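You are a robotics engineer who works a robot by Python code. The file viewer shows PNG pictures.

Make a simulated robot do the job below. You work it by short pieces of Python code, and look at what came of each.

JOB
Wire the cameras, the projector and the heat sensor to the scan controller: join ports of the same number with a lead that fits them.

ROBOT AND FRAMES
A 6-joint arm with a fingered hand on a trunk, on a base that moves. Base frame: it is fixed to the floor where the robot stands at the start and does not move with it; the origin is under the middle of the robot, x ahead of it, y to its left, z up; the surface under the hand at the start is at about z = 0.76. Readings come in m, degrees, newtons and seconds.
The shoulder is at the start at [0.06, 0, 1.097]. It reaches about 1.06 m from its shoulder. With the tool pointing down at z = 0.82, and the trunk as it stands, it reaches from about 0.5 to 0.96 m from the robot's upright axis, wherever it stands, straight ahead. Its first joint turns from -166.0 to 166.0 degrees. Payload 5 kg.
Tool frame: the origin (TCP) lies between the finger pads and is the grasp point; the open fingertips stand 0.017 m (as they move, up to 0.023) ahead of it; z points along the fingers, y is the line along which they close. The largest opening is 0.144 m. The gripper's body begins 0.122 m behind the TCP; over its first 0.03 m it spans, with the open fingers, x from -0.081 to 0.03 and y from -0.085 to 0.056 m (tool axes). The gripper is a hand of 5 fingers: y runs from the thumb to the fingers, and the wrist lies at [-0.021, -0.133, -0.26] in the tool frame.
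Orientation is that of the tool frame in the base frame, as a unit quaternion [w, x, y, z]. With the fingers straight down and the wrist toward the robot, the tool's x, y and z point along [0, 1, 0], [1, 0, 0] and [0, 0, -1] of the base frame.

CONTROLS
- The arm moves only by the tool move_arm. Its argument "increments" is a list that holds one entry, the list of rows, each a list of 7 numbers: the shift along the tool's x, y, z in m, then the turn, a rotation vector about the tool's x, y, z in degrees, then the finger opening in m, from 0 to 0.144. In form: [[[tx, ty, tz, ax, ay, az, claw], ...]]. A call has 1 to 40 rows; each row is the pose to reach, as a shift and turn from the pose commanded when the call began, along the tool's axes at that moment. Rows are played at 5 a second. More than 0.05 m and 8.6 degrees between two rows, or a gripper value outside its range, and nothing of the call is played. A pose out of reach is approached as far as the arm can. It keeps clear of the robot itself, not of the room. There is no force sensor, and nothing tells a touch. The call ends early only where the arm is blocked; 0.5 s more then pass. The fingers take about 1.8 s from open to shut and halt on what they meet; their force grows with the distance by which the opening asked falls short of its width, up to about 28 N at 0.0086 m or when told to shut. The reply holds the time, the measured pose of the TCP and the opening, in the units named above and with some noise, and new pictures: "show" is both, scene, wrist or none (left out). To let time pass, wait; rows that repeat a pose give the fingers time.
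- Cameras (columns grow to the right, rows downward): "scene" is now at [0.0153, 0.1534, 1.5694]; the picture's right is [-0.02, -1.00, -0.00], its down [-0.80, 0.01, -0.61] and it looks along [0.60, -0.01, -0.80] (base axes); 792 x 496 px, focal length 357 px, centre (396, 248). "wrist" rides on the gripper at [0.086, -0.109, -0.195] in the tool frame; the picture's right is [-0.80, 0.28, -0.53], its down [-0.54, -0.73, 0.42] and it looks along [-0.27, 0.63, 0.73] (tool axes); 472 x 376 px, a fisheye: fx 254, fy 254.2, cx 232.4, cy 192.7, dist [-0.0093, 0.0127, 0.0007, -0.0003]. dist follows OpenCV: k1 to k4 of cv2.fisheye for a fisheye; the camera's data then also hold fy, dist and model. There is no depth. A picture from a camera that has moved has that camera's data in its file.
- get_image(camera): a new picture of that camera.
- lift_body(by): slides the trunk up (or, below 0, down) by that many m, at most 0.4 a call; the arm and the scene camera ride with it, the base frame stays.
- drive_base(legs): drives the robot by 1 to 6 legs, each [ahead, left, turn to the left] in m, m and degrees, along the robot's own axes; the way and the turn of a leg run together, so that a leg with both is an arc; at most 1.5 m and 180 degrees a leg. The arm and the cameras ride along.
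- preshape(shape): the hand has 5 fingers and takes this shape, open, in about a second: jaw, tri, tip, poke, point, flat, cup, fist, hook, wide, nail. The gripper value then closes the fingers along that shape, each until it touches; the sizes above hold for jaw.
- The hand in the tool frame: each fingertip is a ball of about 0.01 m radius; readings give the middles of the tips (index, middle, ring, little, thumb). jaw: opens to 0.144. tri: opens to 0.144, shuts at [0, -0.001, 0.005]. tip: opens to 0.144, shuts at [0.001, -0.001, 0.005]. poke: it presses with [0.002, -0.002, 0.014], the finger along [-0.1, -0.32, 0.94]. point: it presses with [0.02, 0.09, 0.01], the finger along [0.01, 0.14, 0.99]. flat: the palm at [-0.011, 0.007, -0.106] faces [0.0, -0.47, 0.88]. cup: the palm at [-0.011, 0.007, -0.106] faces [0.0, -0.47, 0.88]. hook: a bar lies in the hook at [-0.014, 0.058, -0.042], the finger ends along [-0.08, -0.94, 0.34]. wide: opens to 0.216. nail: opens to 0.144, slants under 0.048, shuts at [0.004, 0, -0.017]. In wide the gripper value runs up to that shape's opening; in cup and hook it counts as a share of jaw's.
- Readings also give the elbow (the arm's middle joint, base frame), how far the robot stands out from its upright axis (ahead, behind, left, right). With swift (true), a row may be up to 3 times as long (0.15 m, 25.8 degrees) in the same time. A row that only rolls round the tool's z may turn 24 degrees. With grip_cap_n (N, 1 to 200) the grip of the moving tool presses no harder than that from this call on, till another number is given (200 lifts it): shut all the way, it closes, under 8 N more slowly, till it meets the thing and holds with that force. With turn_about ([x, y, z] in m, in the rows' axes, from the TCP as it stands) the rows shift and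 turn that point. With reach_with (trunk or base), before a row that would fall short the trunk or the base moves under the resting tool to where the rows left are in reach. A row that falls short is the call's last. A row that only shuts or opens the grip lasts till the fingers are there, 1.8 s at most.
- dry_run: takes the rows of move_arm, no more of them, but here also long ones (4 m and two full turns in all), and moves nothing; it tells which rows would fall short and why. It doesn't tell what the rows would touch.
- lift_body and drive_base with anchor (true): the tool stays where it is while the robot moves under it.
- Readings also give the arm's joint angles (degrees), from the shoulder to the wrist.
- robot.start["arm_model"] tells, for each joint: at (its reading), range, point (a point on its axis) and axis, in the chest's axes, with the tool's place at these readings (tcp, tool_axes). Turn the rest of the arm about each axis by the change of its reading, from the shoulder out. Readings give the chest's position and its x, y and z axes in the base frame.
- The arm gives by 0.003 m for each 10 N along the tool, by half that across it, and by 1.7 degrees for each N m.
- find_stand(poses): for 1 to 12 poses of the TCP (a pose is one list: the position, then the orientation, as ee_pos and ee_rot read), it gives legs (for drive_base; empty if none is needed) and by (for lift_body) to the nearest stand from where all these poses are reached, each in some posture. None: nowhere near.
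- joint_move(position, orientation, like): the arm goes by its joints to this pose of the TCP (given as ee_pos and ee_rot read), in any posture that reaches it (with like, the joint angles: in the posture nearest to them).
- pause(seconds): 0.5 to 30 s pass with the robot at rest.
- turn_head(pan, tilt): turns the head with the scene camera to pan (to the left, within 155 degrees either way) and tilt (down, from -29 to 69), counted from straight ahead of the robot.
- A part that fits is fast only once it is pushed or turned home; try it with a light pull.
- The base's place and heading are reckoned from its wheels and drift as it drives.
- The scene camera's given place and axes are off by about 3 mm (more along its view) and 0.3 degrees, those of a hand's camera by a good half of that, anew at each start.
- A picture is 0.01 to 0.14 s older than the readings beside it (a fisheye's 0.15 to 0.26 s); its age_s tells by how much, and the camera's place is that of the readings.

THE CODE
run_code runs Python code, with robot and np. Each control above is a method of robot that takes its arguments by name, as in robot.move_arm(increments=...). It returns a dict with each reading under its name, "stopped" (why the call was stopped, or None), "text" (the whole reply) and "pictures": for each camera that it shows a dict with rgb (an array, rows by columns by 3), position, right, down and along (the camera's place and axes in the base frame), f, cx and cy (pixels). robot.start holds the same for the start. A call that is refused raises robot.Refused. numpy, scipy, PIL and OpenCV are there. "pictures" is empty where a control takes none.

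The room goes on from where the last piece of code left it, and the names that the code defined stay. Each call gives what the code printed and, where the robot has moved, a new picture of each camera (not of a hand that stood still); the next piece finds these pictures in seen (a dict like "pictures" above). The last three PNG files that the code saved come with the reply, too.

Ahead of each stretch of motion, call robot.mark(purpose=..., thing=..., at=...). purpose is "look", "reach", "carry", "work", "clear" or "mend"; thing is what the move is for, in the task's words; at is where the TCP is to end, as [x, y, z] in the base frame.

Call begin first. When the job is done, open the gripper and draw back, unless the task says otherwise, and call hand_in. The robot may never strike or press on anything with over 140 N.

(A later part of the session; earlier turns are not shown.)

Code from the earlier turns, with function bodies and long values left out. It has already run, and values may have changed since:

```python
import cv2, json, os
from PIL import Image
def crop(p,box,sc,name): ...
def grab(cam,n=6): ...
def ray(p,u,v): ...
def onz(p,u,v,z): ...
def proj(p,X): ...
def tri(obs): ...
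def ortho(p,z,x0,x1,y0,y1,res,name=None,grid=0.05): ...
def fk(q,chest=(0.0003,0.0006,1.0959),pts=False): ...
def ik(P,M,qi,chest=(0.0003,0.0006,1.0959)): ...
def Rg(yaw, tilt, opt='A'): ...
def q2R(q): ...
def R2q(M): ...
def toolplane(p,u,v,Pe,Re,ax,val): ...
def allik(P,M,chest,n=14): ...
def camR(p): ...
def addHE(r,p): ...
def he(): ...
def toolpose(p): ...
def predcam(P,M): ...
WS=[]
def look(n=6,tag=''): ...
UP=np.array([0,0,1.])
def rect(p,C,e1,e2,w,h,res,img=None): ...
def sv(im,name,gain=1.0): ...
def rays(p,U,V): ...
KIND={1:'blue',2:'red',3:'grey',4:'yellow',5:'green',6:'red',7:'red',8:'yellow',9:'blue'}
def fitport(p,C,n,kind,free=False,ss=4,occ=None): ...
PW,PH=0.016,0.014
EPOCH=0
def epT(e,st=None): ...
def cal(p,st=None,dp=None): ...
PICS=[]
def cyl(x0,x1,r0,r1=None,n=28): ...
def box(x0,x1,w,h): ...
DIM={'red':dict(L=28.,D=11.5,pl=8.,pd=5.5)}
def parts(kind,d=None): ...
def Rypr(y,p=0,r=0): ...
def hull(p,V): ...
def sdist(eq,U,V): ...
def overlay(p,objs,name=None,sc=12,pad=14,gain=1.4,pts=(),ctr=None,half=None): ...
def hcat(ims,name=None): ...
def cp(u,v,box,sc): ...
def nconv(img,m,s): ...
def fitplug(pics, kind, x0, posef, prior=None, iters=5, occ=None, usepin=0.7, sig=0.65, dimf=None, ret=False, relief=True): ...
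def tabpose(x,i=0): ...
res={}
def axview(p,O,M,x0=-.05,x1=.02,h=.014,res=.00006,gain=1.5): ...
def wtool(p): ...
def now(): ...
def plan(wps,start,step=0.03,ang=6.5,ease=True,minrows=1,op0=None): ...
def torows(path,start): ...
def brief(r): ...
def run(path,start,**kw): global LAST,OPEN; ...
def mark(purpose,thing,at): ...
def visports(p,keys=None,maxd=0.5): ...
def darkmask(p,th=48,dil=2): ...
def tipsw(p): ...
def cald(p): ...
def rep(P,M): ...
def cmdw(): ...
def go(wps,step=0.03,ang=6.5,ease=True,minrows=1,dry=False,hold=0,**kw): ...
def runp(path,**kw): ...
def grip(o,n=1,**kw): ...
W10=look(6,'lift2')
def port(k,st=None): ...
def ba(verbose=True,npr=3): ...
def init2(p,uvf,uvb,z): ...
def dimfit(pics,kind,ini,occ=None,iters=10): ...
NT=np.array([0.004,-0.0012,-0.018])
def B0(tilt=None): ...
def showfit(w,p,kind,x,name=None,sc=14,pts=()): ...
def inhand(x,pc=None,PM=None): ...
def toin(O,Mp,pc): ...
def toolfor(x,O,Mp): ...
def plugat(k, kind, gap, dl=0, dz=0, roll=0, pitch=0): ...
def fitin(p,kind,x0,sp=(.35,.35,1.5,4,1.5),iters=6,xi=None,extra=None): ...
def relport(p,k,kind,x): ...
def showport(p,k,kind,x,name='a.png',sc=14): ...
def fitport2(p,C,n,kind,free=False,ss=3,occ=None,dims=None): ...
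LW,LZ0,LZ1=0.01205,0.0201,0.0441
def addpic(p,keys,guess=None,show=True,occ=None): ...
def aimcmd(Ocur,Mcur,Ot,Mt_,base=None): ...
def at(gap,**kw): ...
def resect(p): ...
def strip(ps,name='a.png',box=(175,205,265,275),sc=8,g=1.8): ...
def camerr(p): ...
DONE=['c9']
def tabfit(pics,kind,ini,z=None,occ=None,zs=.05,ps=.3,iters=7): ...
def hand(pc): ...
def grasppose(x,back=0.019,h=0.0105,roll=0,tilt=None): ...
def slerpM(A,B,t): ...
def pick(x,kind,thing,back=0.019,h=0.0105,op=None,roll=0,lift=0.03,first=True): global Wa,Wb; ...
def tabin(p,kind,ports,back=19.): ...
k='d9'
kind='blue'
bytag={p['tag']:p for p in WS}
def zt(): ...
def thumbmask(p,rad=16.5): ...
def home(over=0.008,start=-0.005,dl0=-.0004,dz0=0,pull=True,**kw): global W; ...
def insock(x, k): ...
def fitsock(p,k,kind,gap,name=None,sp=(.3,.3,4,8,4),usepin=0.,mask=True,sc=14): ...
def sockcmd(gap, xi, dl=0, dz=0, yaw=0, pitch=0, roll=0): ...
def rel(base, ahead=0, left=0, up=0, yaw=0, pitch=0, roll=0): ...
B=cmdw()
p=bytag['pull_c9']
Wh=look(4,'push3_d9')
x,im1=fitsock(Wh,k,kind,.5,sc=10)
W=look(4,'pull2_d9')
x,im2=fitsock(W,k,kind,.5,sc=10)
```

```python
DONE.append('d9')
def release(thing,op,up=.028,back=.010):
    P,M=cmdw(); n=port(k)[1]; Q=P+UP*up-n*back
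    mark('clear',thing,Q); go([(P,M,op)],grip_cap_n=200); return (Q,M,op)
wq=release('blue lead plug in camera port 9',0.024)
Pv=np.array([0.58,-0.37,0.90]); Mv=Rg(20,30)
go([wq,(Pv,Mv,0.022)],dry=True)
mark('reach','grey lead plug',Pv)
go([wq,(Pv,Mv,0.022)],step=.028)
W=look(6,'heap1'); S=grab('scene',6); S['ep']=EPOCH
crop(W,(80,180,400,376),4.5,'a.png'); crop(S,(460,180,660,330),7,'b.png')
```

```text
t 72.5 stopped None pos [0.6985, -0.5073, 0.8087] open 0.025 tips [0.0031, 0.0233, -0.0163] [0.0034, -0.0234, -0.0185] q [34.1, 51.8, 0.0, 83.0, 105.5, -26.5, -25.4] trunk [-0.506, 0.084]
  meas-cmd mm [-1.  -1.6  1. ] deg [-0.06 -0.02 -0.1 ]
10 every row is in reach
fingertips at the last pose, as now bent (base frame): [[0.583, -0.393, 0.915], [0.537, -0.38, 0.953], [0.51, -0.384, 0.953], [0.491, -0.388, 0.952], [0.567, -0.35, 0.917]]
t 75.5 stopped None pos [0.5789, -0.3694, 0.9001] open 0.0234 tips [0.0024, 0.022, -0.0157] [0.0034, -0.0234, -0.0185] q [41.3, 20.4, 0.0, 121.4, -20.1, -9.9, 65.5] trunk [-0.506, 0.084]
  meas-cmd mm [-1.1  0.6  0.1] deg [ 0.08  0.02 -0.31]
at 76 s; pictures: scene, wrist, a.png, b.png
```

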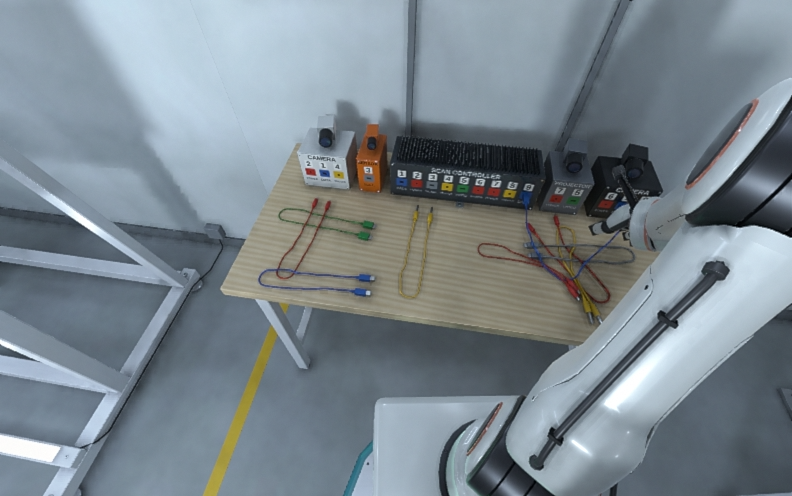

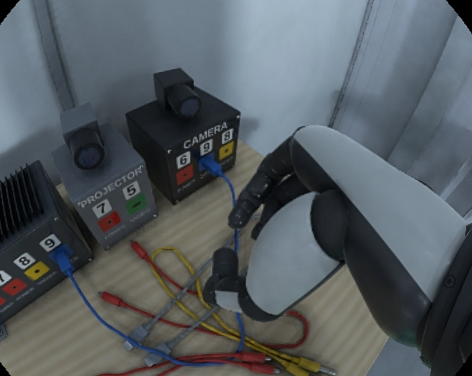

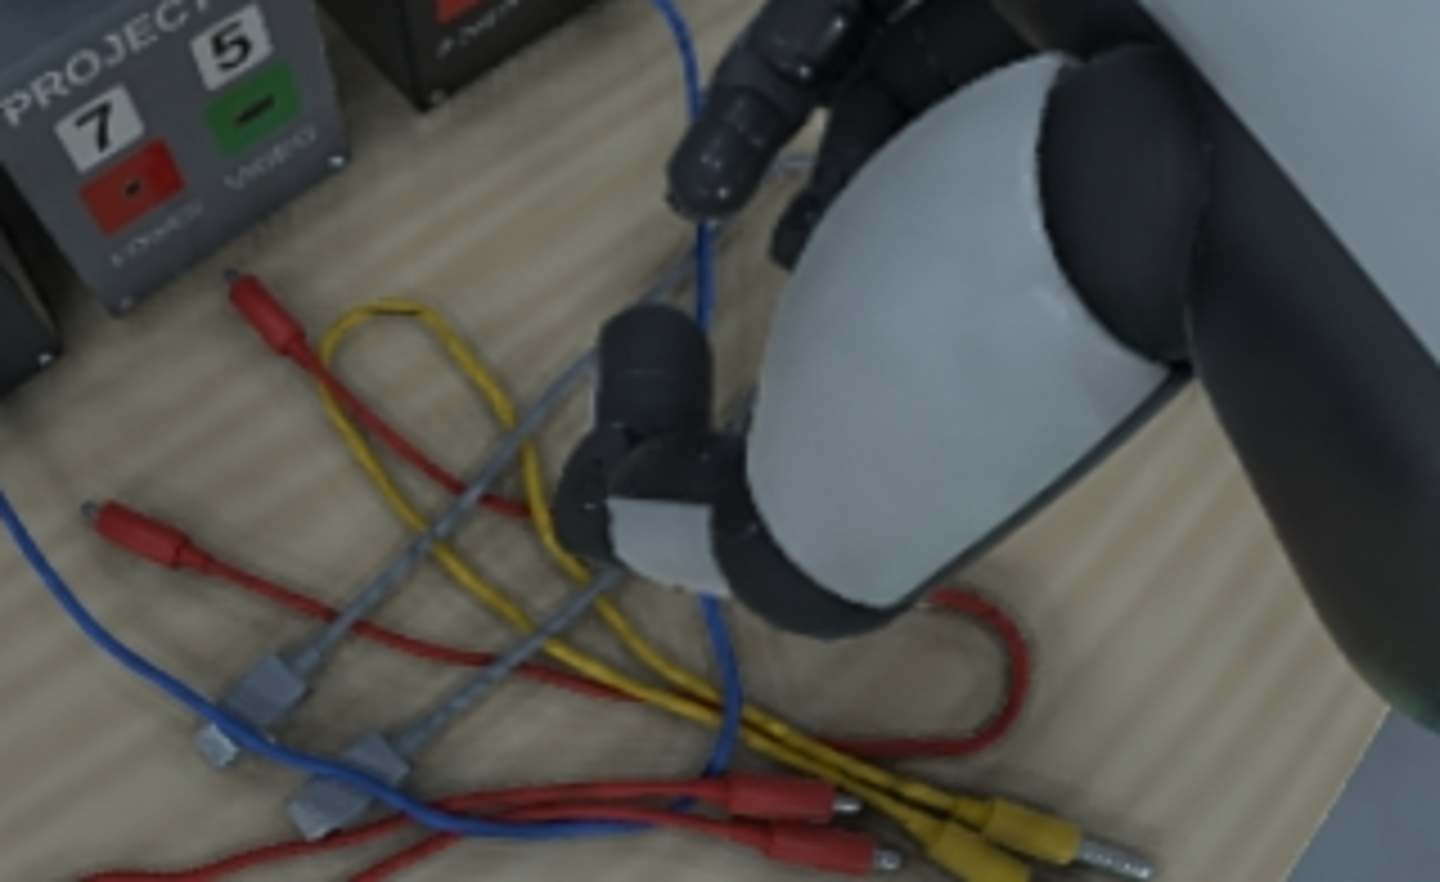

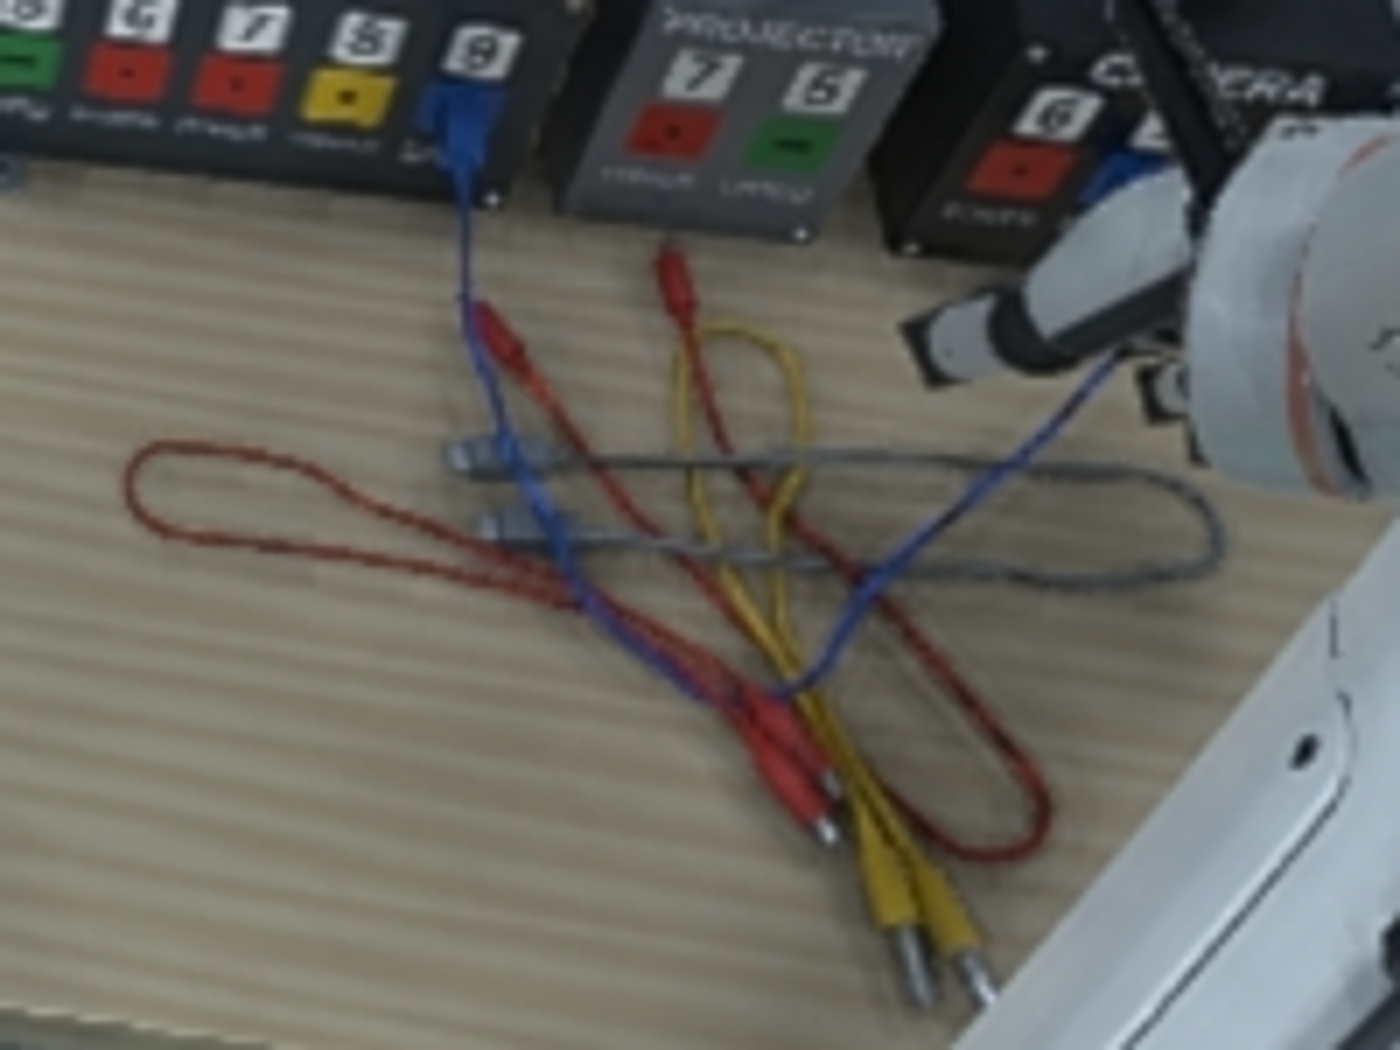

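```python
addpic(W,['c8','d7','d5','d6','d8']); ba(npr=1); ZT=zt()
DIM['grey']=dict(L=29.4,W=15.,H=10.,pl=9.,pw=12.,ph=4.5)
pp=[cald(bytag[t]) for t in ('pre_b2b','pre_b2a','in3_c9')]
ini,L=init2(pp[0],cp(256,218,(150,170),6),cp(240,92,(150,170),6),ZT+.01); print(ini,L)
df=lambda x:dict(L=x[4],W=x[5],H=x[6],pl=x[7],pw=x[8],ph=4.5)
pf=lambda x,i:(np.array([x[0],x[1],ZT*1e3+x[6]/2+x[2]])*1e-3,Rypr(x[3]))
x,sd,rms=fitplug(pp[:2]+[cald(W10)],'grey',[ini[0],ini[1],0,ini[2],29.4,15,10,9,12],pf,prior=lambda x:[x[2]/.1,(x[4]-29.4)/.3,(x[6]-10)/1,(x[7]-9)/.7,(x[8]-12)/.7],dimf=df,iters=8,usepin=1)
print(x.round(2),sd.round(2),rms)
DIM['grey'].update(df(x)); ob=[('grey',*pf(x,0))]
hcat([overlay(p,ob,sc=12,pad=5,gain=1.9) for p in pp[:2]+[cald(W10)]],'a.png')
ortho(cald(W),ZT+.008,0.42,0.76,-0.42,-0.12,0.0003,'b.png',grid=.02);
```

```text
c8 [-0.46  2.  ] rms 4.2 | d7 [0.29 1.82] rms 2.6 | d5 [0.54 1.71] rms 1.8 | d6 [1.19 1.58] rms 3.1 | d8 [1.82 1.62] rms 3.8 | 
w [ 2.14  1.61 -0.71] [-0.26  0.13 -0.12] sd [0.34 0.74 0.97] [0.05 0.05 0.05]
s [4.07 0.96 4.37] [-0.36  0.03 -0.04] z 0.8192 +- 0.0012 ctl [ 0.7964 -0.0602] -9.93 ep {0: [0.0, 0.0, 0.0]}
  heap1 5 rms px 0.03 max 0.07 [ 0.35  0.22 -0.5 ] [-0.041  0.107 -0.082]
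[np.float64(621.1379291448859), np.float64(-227.32042577958387), np.float64(85.3728608483189)] 0.03160091128356242
[ 621.06 -227.43    0.11   86.54   29.26   15.23   15.49    9.57   11.57] [0.05 0.18 0.12 0.16 0.2  0.09 0.29 0.16 0.12] 0.6554676385495062
at 76 s; pictures: a.png, b.png
```

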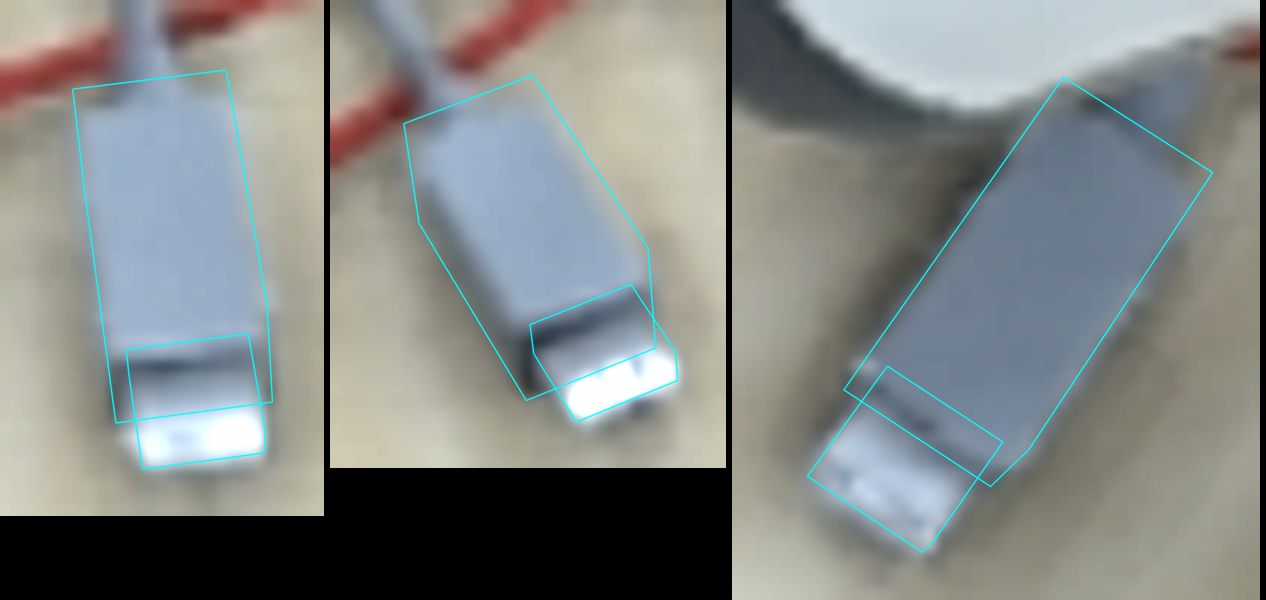

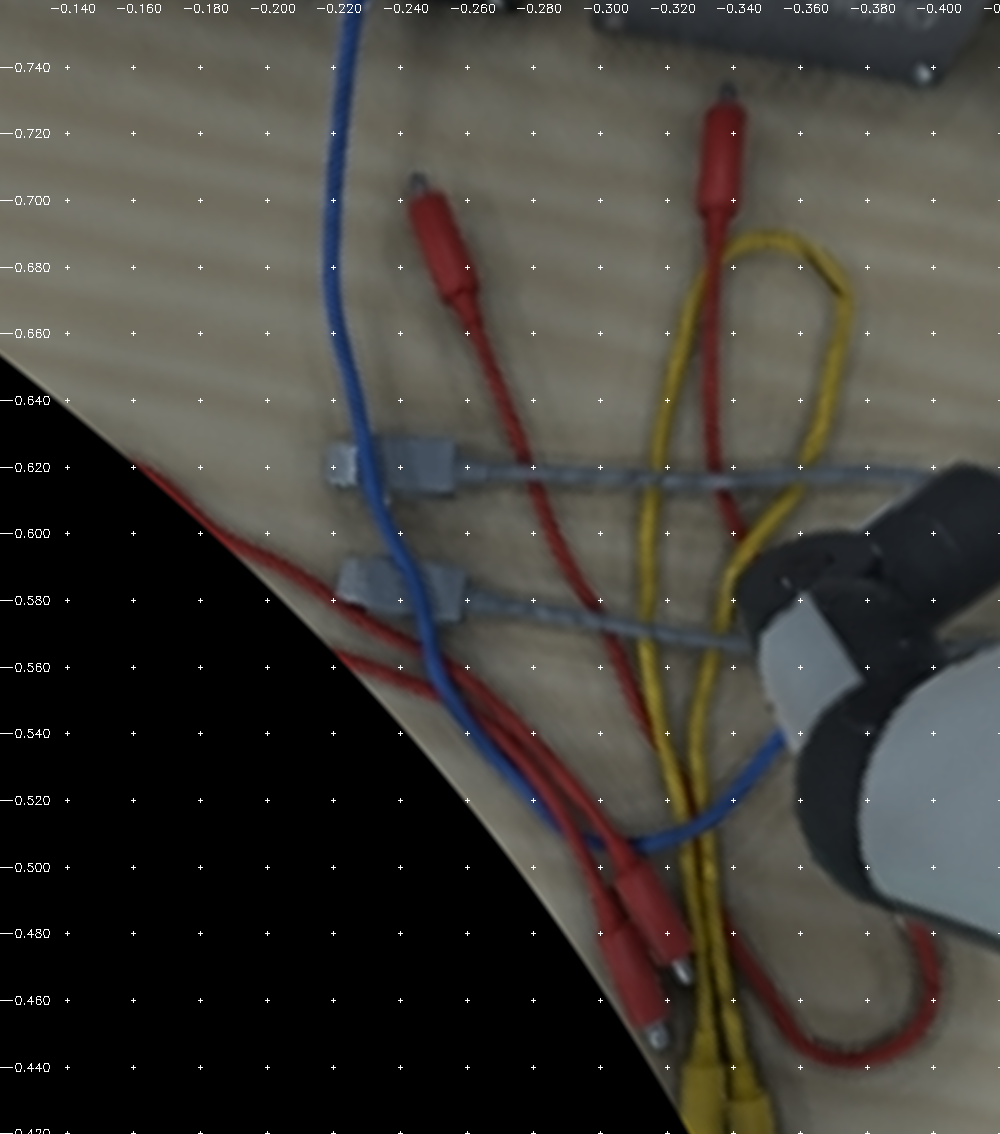

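```python
def zoom(p,c,half=22,sc=12,gain=1.8):
    u0,v0=int(c[0])-half,int(c[1])-half
    im=np.array(Image.fromarray(p['rgb']).crop((u0,v0,u0+2*half,v0+2*half)).resize((2*half*sc,2*half*sc),Image.LANCZOS)).astype(float)
    return np.clip(255*(im/255*gain)**.9,0,255).astype(np.uint8),(u0,v0)
Gc=np.array([.620,-.238,.767]); vs=[cald(bytag[t]) for t in ('pre_b2b','down_b2a','lift2')]
zs=[zoom(p,proj(p,Gc)) for p in vs]; hcat([z[0] for z in zs],'a.png'); print([z[1] for z in zs])
```

```text
[(169, 178), (165, 125), (247, 283)]
at 76 s; pictures: a.png
```

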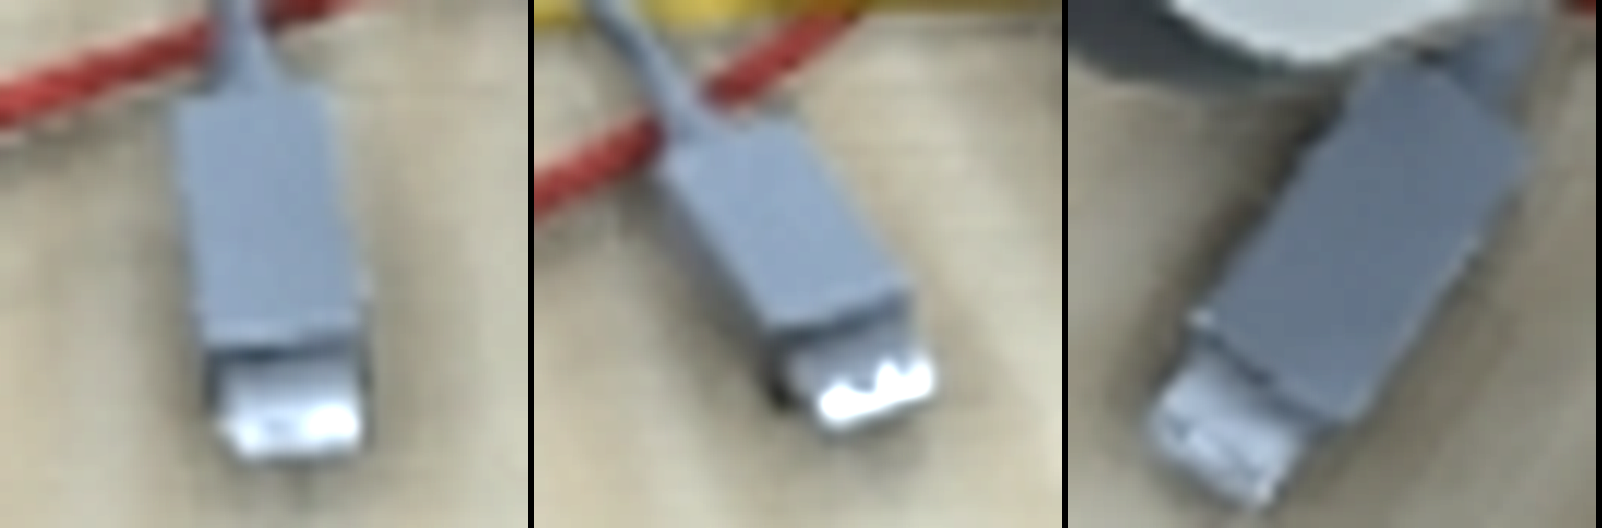

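```python
def zp(i,u,v): return (vs[i],zs[i][1][0]+(u-534*i)/12-.5,zs[i][1][1]+v/12-.5)
pts={'FR':[(205,345),(772,333),(1200,328)],'FL':[(362,335),(908,285),(1350,425)],'RR':[(172,102),(660,160),(1395,58)],'RL':[(328,92),(795,118),(1537,155)],'pinR':[(228,425),(817,398),(1150,420)],'pinL':[(360,415),(932,358),(1270,497)]}
Q={}
for nm,l in pts.items():
    X,e=tri([zp(i,*uv) for i,uv in enumerate(l)]); Q[nm]=X; print(nm,(X*1e3).round(1),'h %.1f'%((X[2]-ZT)*1e3),np.round(e,1).tolist())
print('W',np.linalg.norm(Q['FR']-Q['FL']),np.linalg.norm(Q['RR']-Q['RL']),'L',np.linalg.norm(Q['FR']-Q['RR']),np.linalg.norm(Q['FL']-Q['RL']),'pinw',np.linalg.norm(Q['pinR']-Q['pinL']),(Q['pinR']+Q['pinL']-Q['FR']-Q['FL'])/2)
```

```text
FR [ 628.6 -227.3  771. ] h 10.7 [[0.0, 0.4], [0.5, -0.2], [-0.2, -0.7]]
FL [ 613.8 -226.5  770.3] h 10.1 [[0.1, -0.2], [0.6, 0.2], [-0.4, -0.6]]
RR [ 626.6 -256.5  772.3] h 12.1 [[0.3, 0.3], [0.4, -0.2], [-0.4, -0.7]]
RL [ 611.4 -255.1  771.9] h 11.7 [[0.0, -0.0], [0.4, 0.0], [-0.3, -0.5]]
pinR [ 628.  -219.1  768.8] h 8.5 [[0.0, 0.6], [0.6, -0.4], [-0.2, -0.9]]
pinL [ 615.9 -218.4  768.2] h 8.0 [[-0.1, 0.3], [0.5, -0.1], [-0.1, -0.5]]
W 0.014844513963729539 0.015227795844537553 L 0.02923467083222441 0.028757153189583207 pinw 0.012171823614109225 [ 0.00079569  0.00816112 -0.00213427]
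at 76 s; pictures: none, as the robot has not moved
```

```python
DIM['grey']=dict(L=29.2,W=15.,H=10.6,pl=9.,pw=12.,ph=5.)
res['gya']=np.array([620.8,-226.5,ZT*1e3+5.3,87,0])
Pg,Mg=grasppose(res['gya'],back=-0.02,h=0.05,roll=5)
P,M=cmdw()
wps=[((P+Pg)/2+[0,0,.02],slerpM(M,Mg,.55),0.022),(Pg,Mg,0.021)]
go(wps,dry=True)
mark('reach','grey lead plug for controller port 3',Pg)
go(wps)
W=look(6,'pre_gya'); print(visports(W)); S=grab('scene',6); S['ep']=EPOCH
crop(W,(160,150,340,340),6,'a.png'); crop(S,(480,190,620,300),8,'b.png')
```

```text
13 every row is in reach
fingertips at the last pose, as now bent (base frame): [[0.645, -0.207, 0.806], [0.62, -0.244, 0.845], [0.614, -0.27, 0.844], [0.61, -0.289, 0.844], [0.601, -0.205, 0.812]]
t 78.5 stopped None pos [0.621, -0.1989, 0.7924] open 0.0225 tips [0.0028, 0.0229, -0.0158] [0.0027, -0.0217, -0.0177] q [37.6, 44.3, 0.0, 98.1, -100.7, -51.0, 117.6] trunk [-0.506, 0.084]
  meas-cmd mm [-0.8  2.1 -0.2] deg [-0.25  0.26  0.31]
['c1', 'c2', 'c3', 'c4', 'c5', 'c6', 'c7', 'c8', 'c9', 'd7', 'd5', 'd6']
at 79 s; pictures: scene, wrist, a.png, b.png
```

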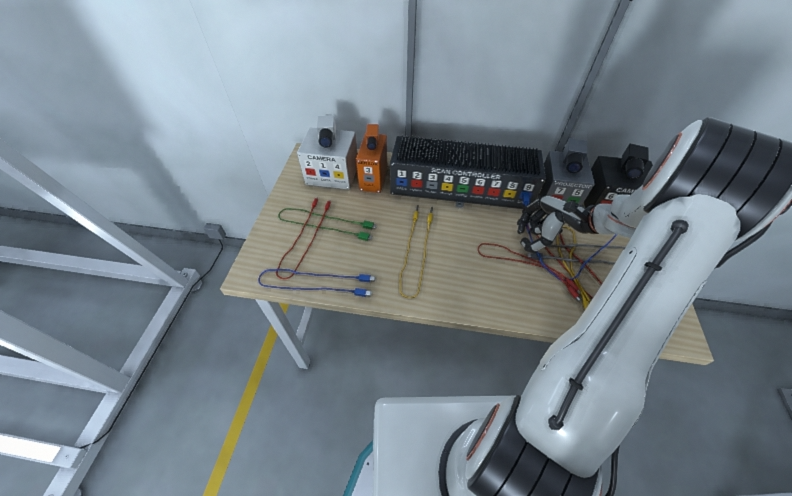

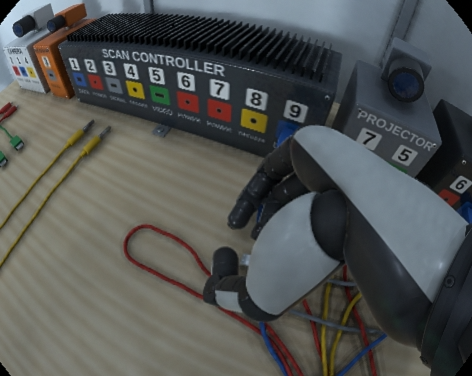

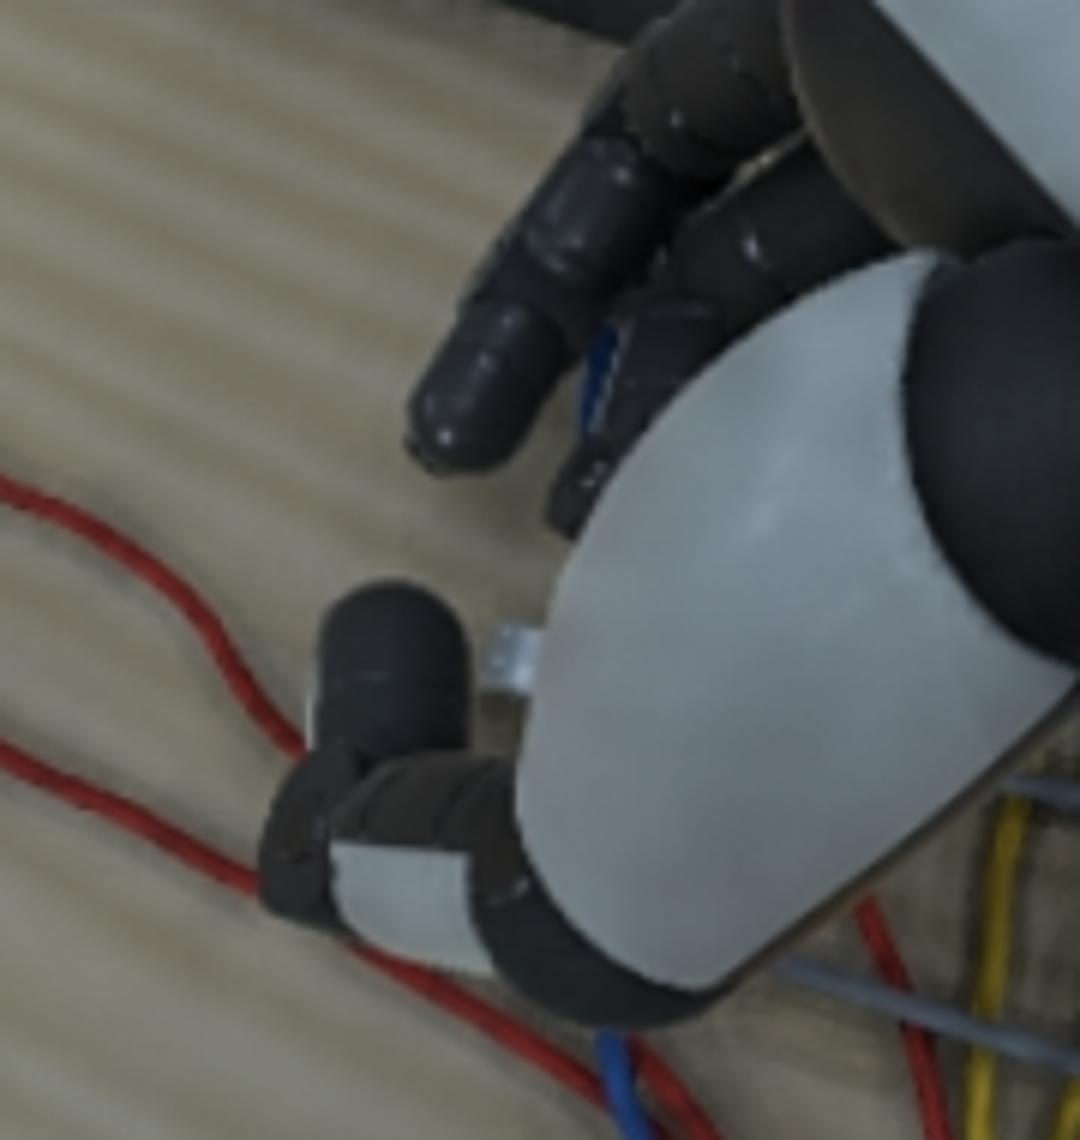

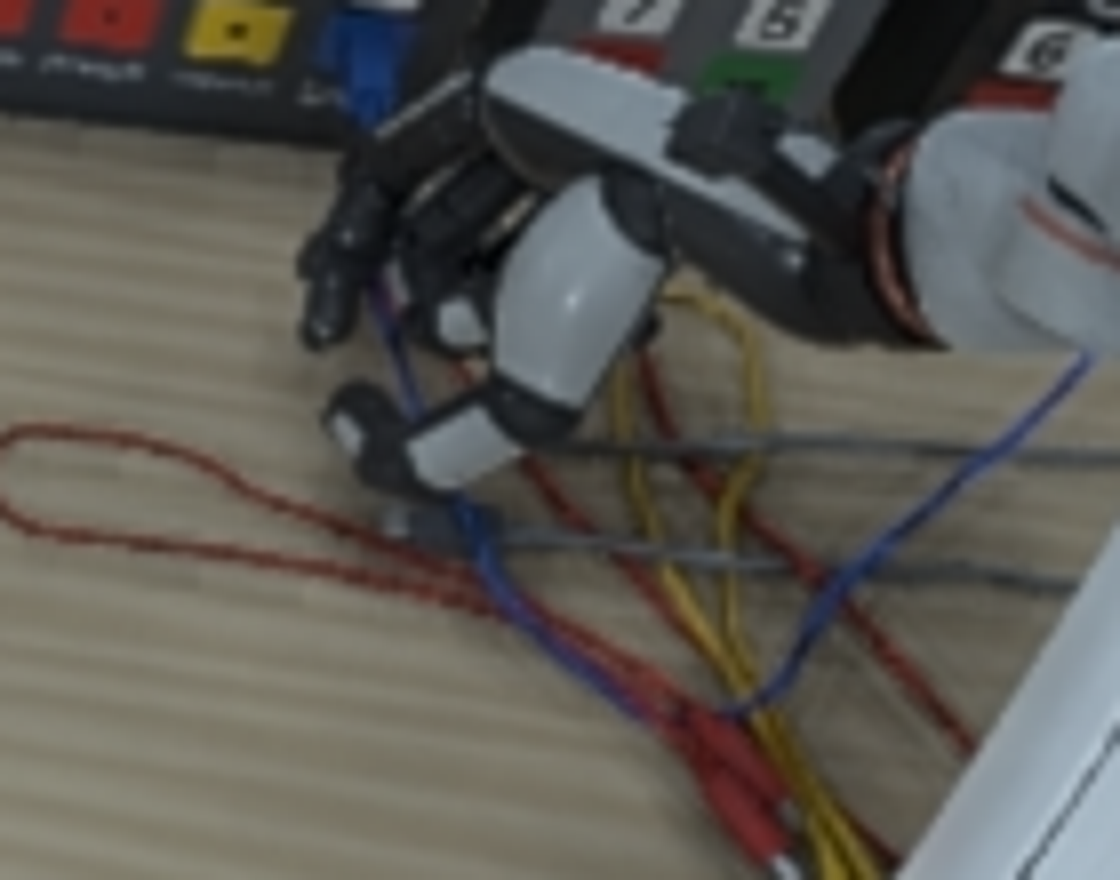

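```python
addpic(W,['c2','c3','c4','c5','c6','c7','c8']); S['tag']='s_gya'; addpic(S,['c1','c3','c5','c7','c8']); ba(npr=2)
w,s=cald(W),cald(S); P,M=hand(w)
for nm,a,b in [('thumb tip',(395,650),(362,412)),('thumb IP side',(295,850),(380,468)),('index tip',(468,415),(328,322)),('index DIP side',(480,300),(308,258))]:
    X,e=tri([(w,*cp(*a,(160,150),6)),(s,*cp(*b,(480,190),8))]); xt=M.T@(X-P); print(nm,(xt*1e3).round(1),'rel pinch (fwd,left,up)',(B0().T@(xt-NT)*1e3).round(1),np.round(e,1).tolist())
P1,M1=grasppose(res['gya'],back=-0.02,h=0.019,roll=5); P2,M2=grasppose(res['gya'],back=0.019,h=0.0185,roll=5)
mark('reach','grey lead plug for controller port 3',P2)
go([(P1+[0,0,.008],M1,0.021),(P1+[0,-.004,0],M1,0.021),(P2,M2,0.021)],step=.011)
W=look(4,'slide_gya'); camerr(W); S=grab('scene',6); S['ep']=EPOCH
crop(W,(160,150,340,340),6,'a.png'); crop(S,(480,190,620,300),8,'b.png')
```

```text
c2 [ 8.34 -3.52] rms 3.3 | c3 [-1.56  3.04] rms 16.3 | c4 [ 6.18 -2.66] rms 5.4 | c5 [ 5.37 -2.21] rms 4.1 | c6 [ 4.67 -1.77] rms 4.5 | c7 [ 4.25 -1.32] rms 4.7 | c8 [ 4.13 -0.89] rms 4.9 | 
c1 [-0.1   0.61] rms 3.9 | c3 [-0.04  0.78] rms 3.7 | c5 [0.29 0.57] rms 3.7 | c7 [0.27 0.51] rms 3.6 | c8 [0.06 0.65] rms 5.1 | 
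w [ 2.52  1.58 -1.99] [-0.21  0.12 -0.05] sd [0.32 0.75 0.98] [0.05 0.05 0.05]
s [3.77 1.13 2.58] [-0.33  0.01 -0.03] z 0.8204 +- 0.0012 ctl [ 0.7963 -0.0595] -9.96 ep {0: [0.0, 0.0, 0.0]}
  pre_gya 7 rms px 0.96 max 2.74 [ 1.12  0.21 -0.33] [0.024 0.213 0.324]
  s_gya 5 rms px 0.03 max 0.06 [ 0.    0.01 -0.02] [-0.011 -0.    -0.003]
thumb tip [  0.9 -20.7 -15.6] rel pinch (fwd,left,up) [-1.5 19.5 -3.7] [[0.2, 0.5], [-0.1, -0.1]]
thumb IP side [  8.5 -55.8 -22.4] rel pinch (fwd,left,up) [ 1.7 54.6  6.1] [[-0.2, -0.4], [0.1, 0.1]]
index tip [  1.2  23.7 -12.5] rel pinch (fwd,left,up) [  0.3 -24.9  -6.2] [[-0.0, -0.2], [0.0, 0.0]]
index DIP side [  9.2  43.3 -17.5] rel pinch (fwd,left,up) [  4.8 -44.5   2.2] [[-0.3, -2.8], [0.3, 0.9]]
t 80.8 stopped None pos [0.6208, -0.2388, 0.7625] open 0.022 tips [0.0041, 0.021, -0.0151] [0.0027, -0.0217, -0.0177] q [40.9, 50.7, 0.0, 91.7, -101.6, -53.1, 116.9] trunk [-0.506, 0.084]
  meas-cmd mm [1.  1.1 1.4] deg [-0.16  0.05  0.16]
cam-cmd: ahead 1.5 left 0.1 up 1.2 rot [-0.35  0.01  0.1 ]
at 81 s; pictures: scene, wrist, a.png, b.png
```

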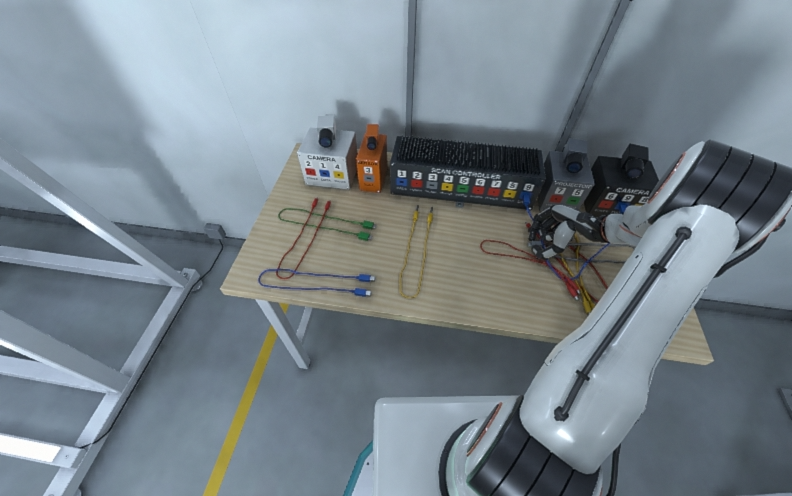

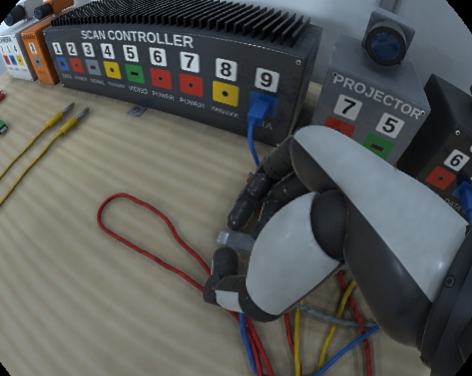

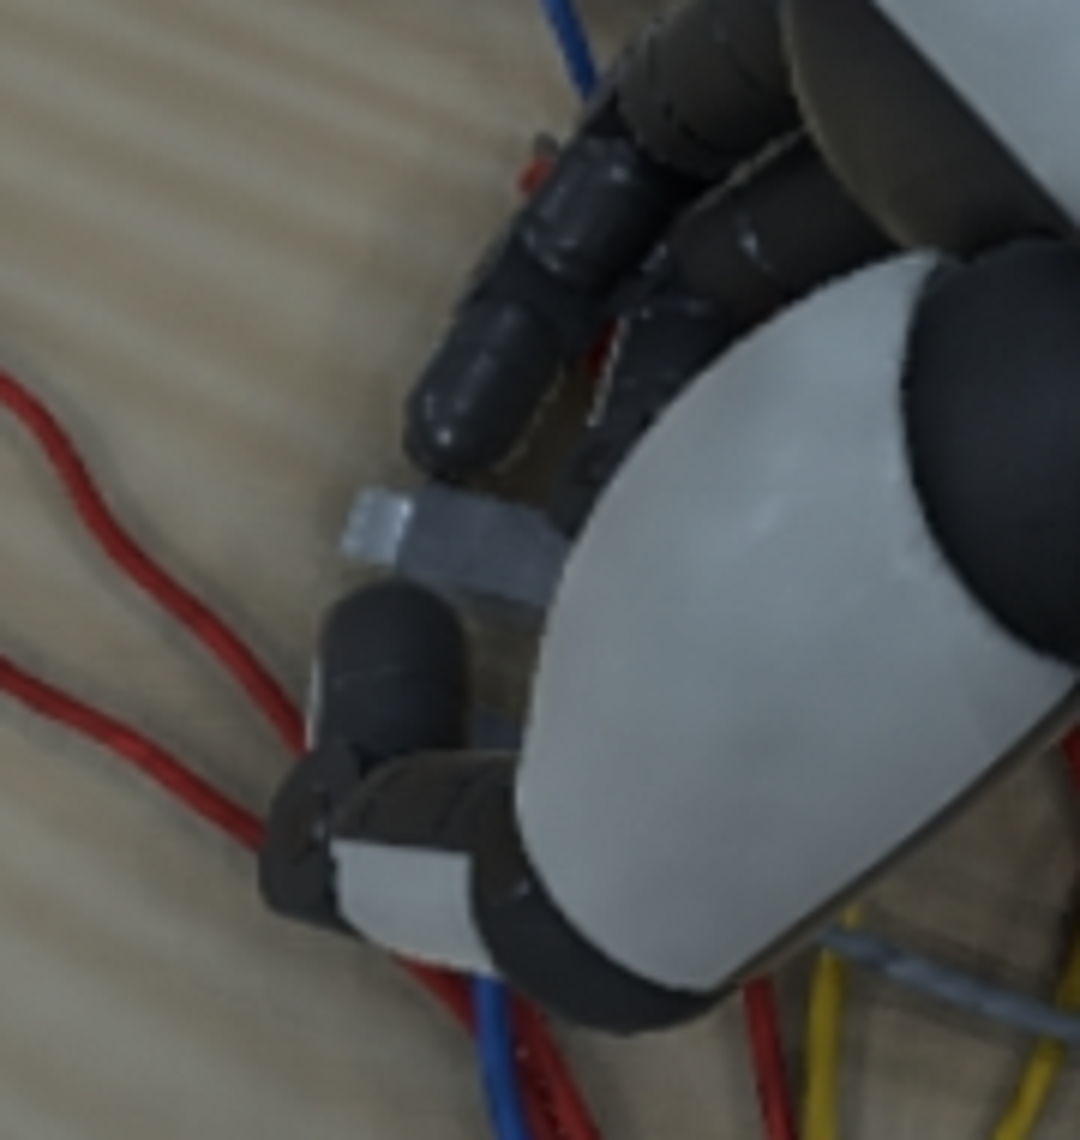

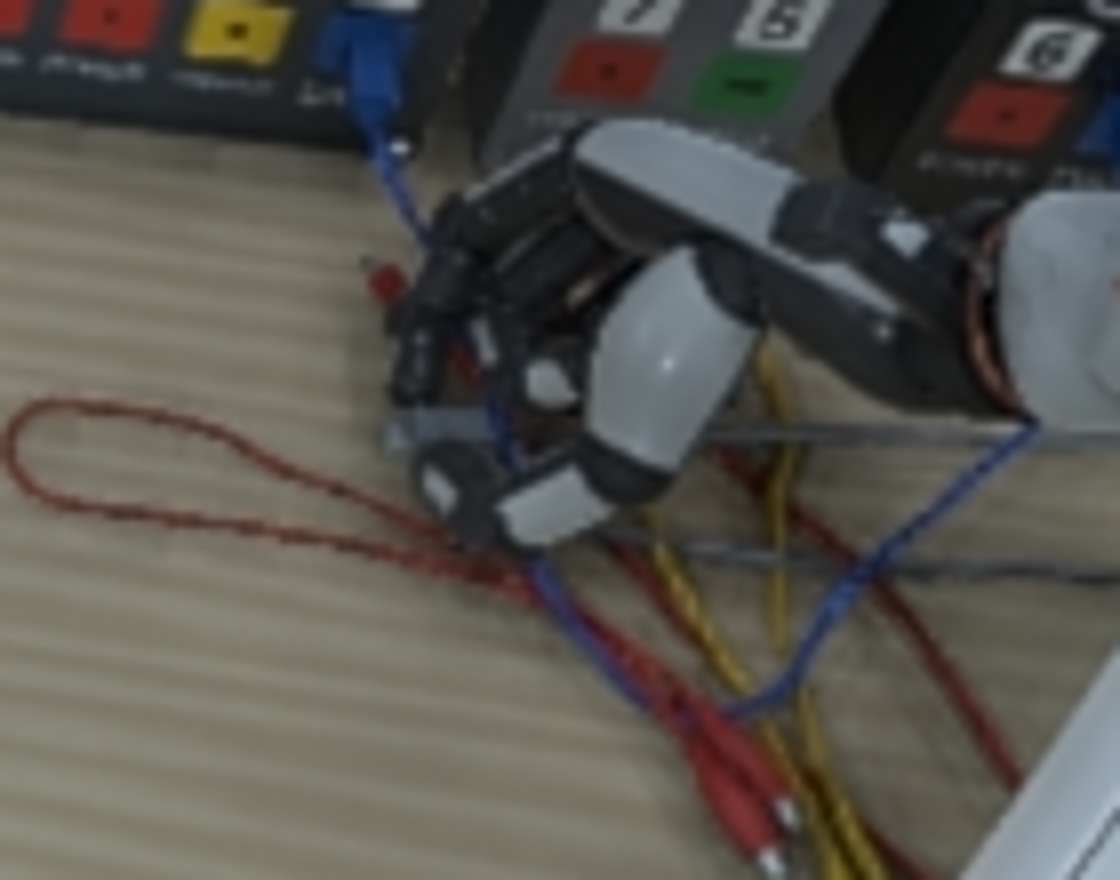

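```python
p=bytag['pre_gya']=WS[-2]; del p['obs']['c3']; ba(False); addpic(p,['c2','c3','c4','c5','c6','c7','c8'])
W['dp']=p['dp'].copy(); addpic(W,['c2','c3','c4','c5','c6','c7','c8']); ba(npr=20); ZT=zt()
w=cald(W); ini,L=init2(w,cp(408,525,(160,150),6),cp(560,558,(160,150),6),ZT+.0105); print(ini)
x=tabfit([w],'grey',ini,occ=[thumbmask(W)]); print(toin(*tabpose(x),w).round(1)); overlay(w,[('grey',*tabpose(x))],'a.png',gain=2);
```

```text
c2 [ 0.12 -0.42] rms 3.1 | c3 [-0.07 -0.33] rms 3.0 | c4 [ 0.03 -0.24] rms 5.1 | c5 [-0.05 -0.25] rms 3.9 | c6 [-0.1  -0.16] rms 4.3 | c7 [-0.01 -0.09] rms 4.5 | c8 [ 0.14 -0.01] rms 4.8 | 
c2 [3.64 3.75] rms 16.8 | c3 [2.47 3.16] rms 16.5 | c4 [-1.17 -3.31] rms 20.8 | c5 [3.15 2.19] rms 19.4 | c6 [2.34 2.01] rms 19.0 | c7 [-7.27  1.72] rms 4.6 | c8 [ 1.42 -4.2 ] rms 20.6 | 
w [ 2.55  1.29 -1.63] [-0.28  0.19 -0.11] sd [0.3  0.74 0.93] [0.05 0.05 0.05]
s [3.73 1.13 2.95] [-0.35  0.03 -0.02] z 0.8199 +- 0.0012 ctl [ 0.7961 -0.0598] -9.97 ep {0: [0.0, 0.0, 0.0]}
  in_c9 2 rms px 0.04 max 0.07 [ 0.1  -0.45 -0.05] [0.094 0.025 0.015]
  pre_b2b 6 rms px 0.03 max 0.05 [-0.22 -0.21  0.51] [-0.056 -0.038 -0.073]
  shut 4 rms px 0.04 max 0.08 [ 0.62  0.23 -0.35] [0.08  0.074 0.017]
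  pre_d9 3 rms px 0.05 max 0.09 [ 0.3   0.16 -0.49] [ 0.002  0.082 -0.014]
  in_d9 2 rms px 0.05 max 0.07 [ 0.44 -0.3   0.55] [0.043 0.129 0.018]
  back_d9 2 rms px 0.01 max 0.02 [-0.06 -0.17  0.  ] [ 0.057 -0.03  -0.017]
  in_d9b 2 rms px 0.03 max 0.04 [0.63 0.03 0.3 ] [-0.021  0.151 -0.021]
  home_d9 2 rms px 0.16 max 0.25 [ 0.48 -0.19 -1.54] [ 0.164  0.087 -0.11 ]
  pull_d9 2 rms px 0.06 max 0.09 [-0.5   0.21  0.41] [-0.099 -0.137  0.028]
  regrip_open 2 rms px 0.03 max 0.03 [-0.29  0.09  0.16] [-0.039 -0.085  0.   ]
  regrip 2 rms px 0.06 max 0.09 [-0.15  0.1   0.5 ] [-0.074 -0.034  0.021]
  push_d9 2 rms px 0.05 max 0.07 [-0.16 -0.32 -0.36] [ 0.119 -0.031  0.018]
  push2_d9 1 rms px 0.01 max 0.02 [ 0.13  0.39 -0.12] [-0.093  0.024 -0.021]
  pull_c9 2 rms px 0.02 max 0.02 [-0.16 -0.01  0.05] [-0.    -0.02   0.032]
  push3_d9 1 rms px 0.02 max 0.02 [ 0.06  0.43 -0.14] [-0.105  0.009 -0.017]
  pull2_d9 1 rms px 0.02 max 0.02 [-0.49 -0.03 -0.07] [ 0.002 -0.108  0.035]
  heap1 5 rms px 0.04 max 0.09 [ 0.24  0.27 -0.56] [-0.057  0.065 -0.083]
  pre_gya 7 rms px 0.06 max 0.16 [ 1.2   0.45 -0.6 ] [0.007 0.114 0.527]
  s_gya 5 rms px 0.03 max 0.05 [-0.    0.02 -0.03] [-0.012  0.    -0.002]
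  slide_gya 7 rms px 2.12 max 6.24 [-0.04 -0.71  0.42] [-0.001  0.917 -0.176]
[np.float64(626.391574231149), np.float64(-245.81900496871802), np.float64(91.38619592904669)]
grey table pose [ 626.46 -245.68  766.22   89.89   -0.1 ] sd [0.08 0.06 0.05 0.44 0.31] rms 0.37
[  3.6  -4.7 -13.7   3.2   0.8  -4.8]
at 81 s; pictures: a.png
```

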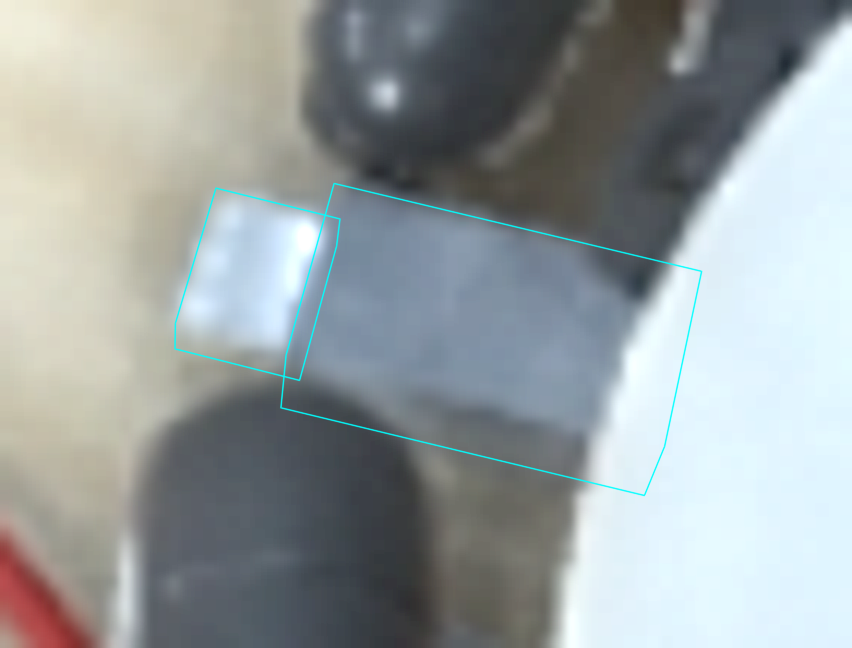

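```python
COL={'red':[1,-.5,-.5],'yellow':[.5,.5,-1],'blue':[-.7,-.3,1],'green':[-.6,1,-.4],'grey':[0,0,0]}
def coarse(pc,C,n,kind,R=0.013):
    l=np.cross(UP,n); res_=.0005; im,A,B=rect(pc,C+UP*.015,l,UP,.022+R,.036+R,res_)
    a=np.arange(-.022,.0221,res_);b=np.arange(-.036,.0361,res_)+.015;A,B=np.meshgrid(a,b)
    lab=((abs(A)<LW)&(B>LZ0)&(B<LZ1)).astype(np.float32); dig=(abs(A)<.007)&(B>LZ0+.003)&(B<LZ1-.003)
    t=lab.copy(); t[dig]=.6; t-=t.mean(); pl=((abs(A)<PW)&(abs(B)<PH)).astype(np.float32); pl-=pl.mean()
    sc=cv2.matchTemplate(im.min(-1).astype(np.float32),t,cv2.TM_CCORR)/(t**2).sum()+cv2.matchTemplate((im@np.array(COL[kind])).astype(np.float32),pl,cv2.TM_CCORR)/(pl**2).sum()
    i,j=np.unravel_index(np.argmax(sc),sc.shape); return C+l*(j*res_-R)+UP*(i*res_-R)
def addpic(p,keys,guess=None,show=True,occ=None,R=.013):
    p.setdefault('ep',EPOCH); pc=cal(p,dp=p.get('dp')); obs={}
    for k in keys:
        C,n=port(k); C0=C; kd=KIND[int(k[1])]
        best=None
        for Ci in (coarse(pc,C,n,kd,R),C):
            o=fitport2(pc,Ci,n,kd,occ=occ)
            if o is not None and (best is None or o['rms']<best[0]['rms']): best=(o,Ci)
            if best and best[0]['rms']<6: break
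        if best is None: continue
        o,Ci=best; l=np.cross(UP,n); d=np.array([(Ci-C0)@l,(Ci-C0)[2]])*1e3+o['x'][:2]
        if o['rms']<8.5: obs[k]=o['uv']
        if show: print(k,d.round(2),'rms',o['rms'].round(1),'' if k in obs else 'REJ',end=' | ')
    p['obs']=obs
    if not any(p is q for q in PICS): PICS.append(p)
    if show: print()
W.pop('dp'); addpic(W,['c2','c3','c4','c5','c6','c7','c8']); ba(npr=3); ZT=zt()
w=cald(W); ini,L=init2(w,cp(408,525,(160,150),6),cp(560,558,(160,150),6),ZT+.0105); print(ini)
x=tabfit([w],'grey',ini,occ=[thumbmask(W)]); print(toin(*tabpose(x),w).round(1))
```

```text
c2 [-5.64  0.59] rms 2.8  | c3 [-5.31  0.62] rms 2.8  | c4 [-4.7  0.7] rms 4.8  | c5 [-4.57  0.71] rms 3.9  | c6 [-4.28  0.77] rms 4.2  | c7 [-3.86  0.78] rms 4.4  | c8 [-3.4   0.84] rms 5.1  | 
w [ 2.04  1.86 -0.86] [-0.21  0.13 -0.09] sd [0.31 0.73 0.93] [0.05 0.05 0.05]
s [4.32 1.08 3.82] [-0.36  0.01 -0.05] z 0.8193 +- 0.0012 ctl [ 0.7965 -0.0599] -9.93 ep {0: [0.0, 0.0, 0.0]}
  pre_gya 7 rms px 0.04 max 0.12 [ 1.91  0.32 -0.48] [0.026 0.192 0.459]
  s_gya 5 rms px 0.04 max 0.07 [ 0.    0.02 -0.03] [-0.012 -0.    -0.003]
  slide_gya 7 rms px 0.04 max 0.08 [-1.48 -0.31  0.1 ] [ 0.026 -0.111 -0.078]
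[np.float64(624.4602534828747), np.float64(-239.72635956547455), np.float64(91.483670247983)]
grey table pose [ 624.5  -239.59  765.62   90.     -0.07] sd [0.08 0.06 0.05 0.44 0.3 ] rms 0.37
[  4.3  -4.5 -14.1   2.8  -0.   -5. ]
at 81 s; pictures: none, as the robot has not moved
```

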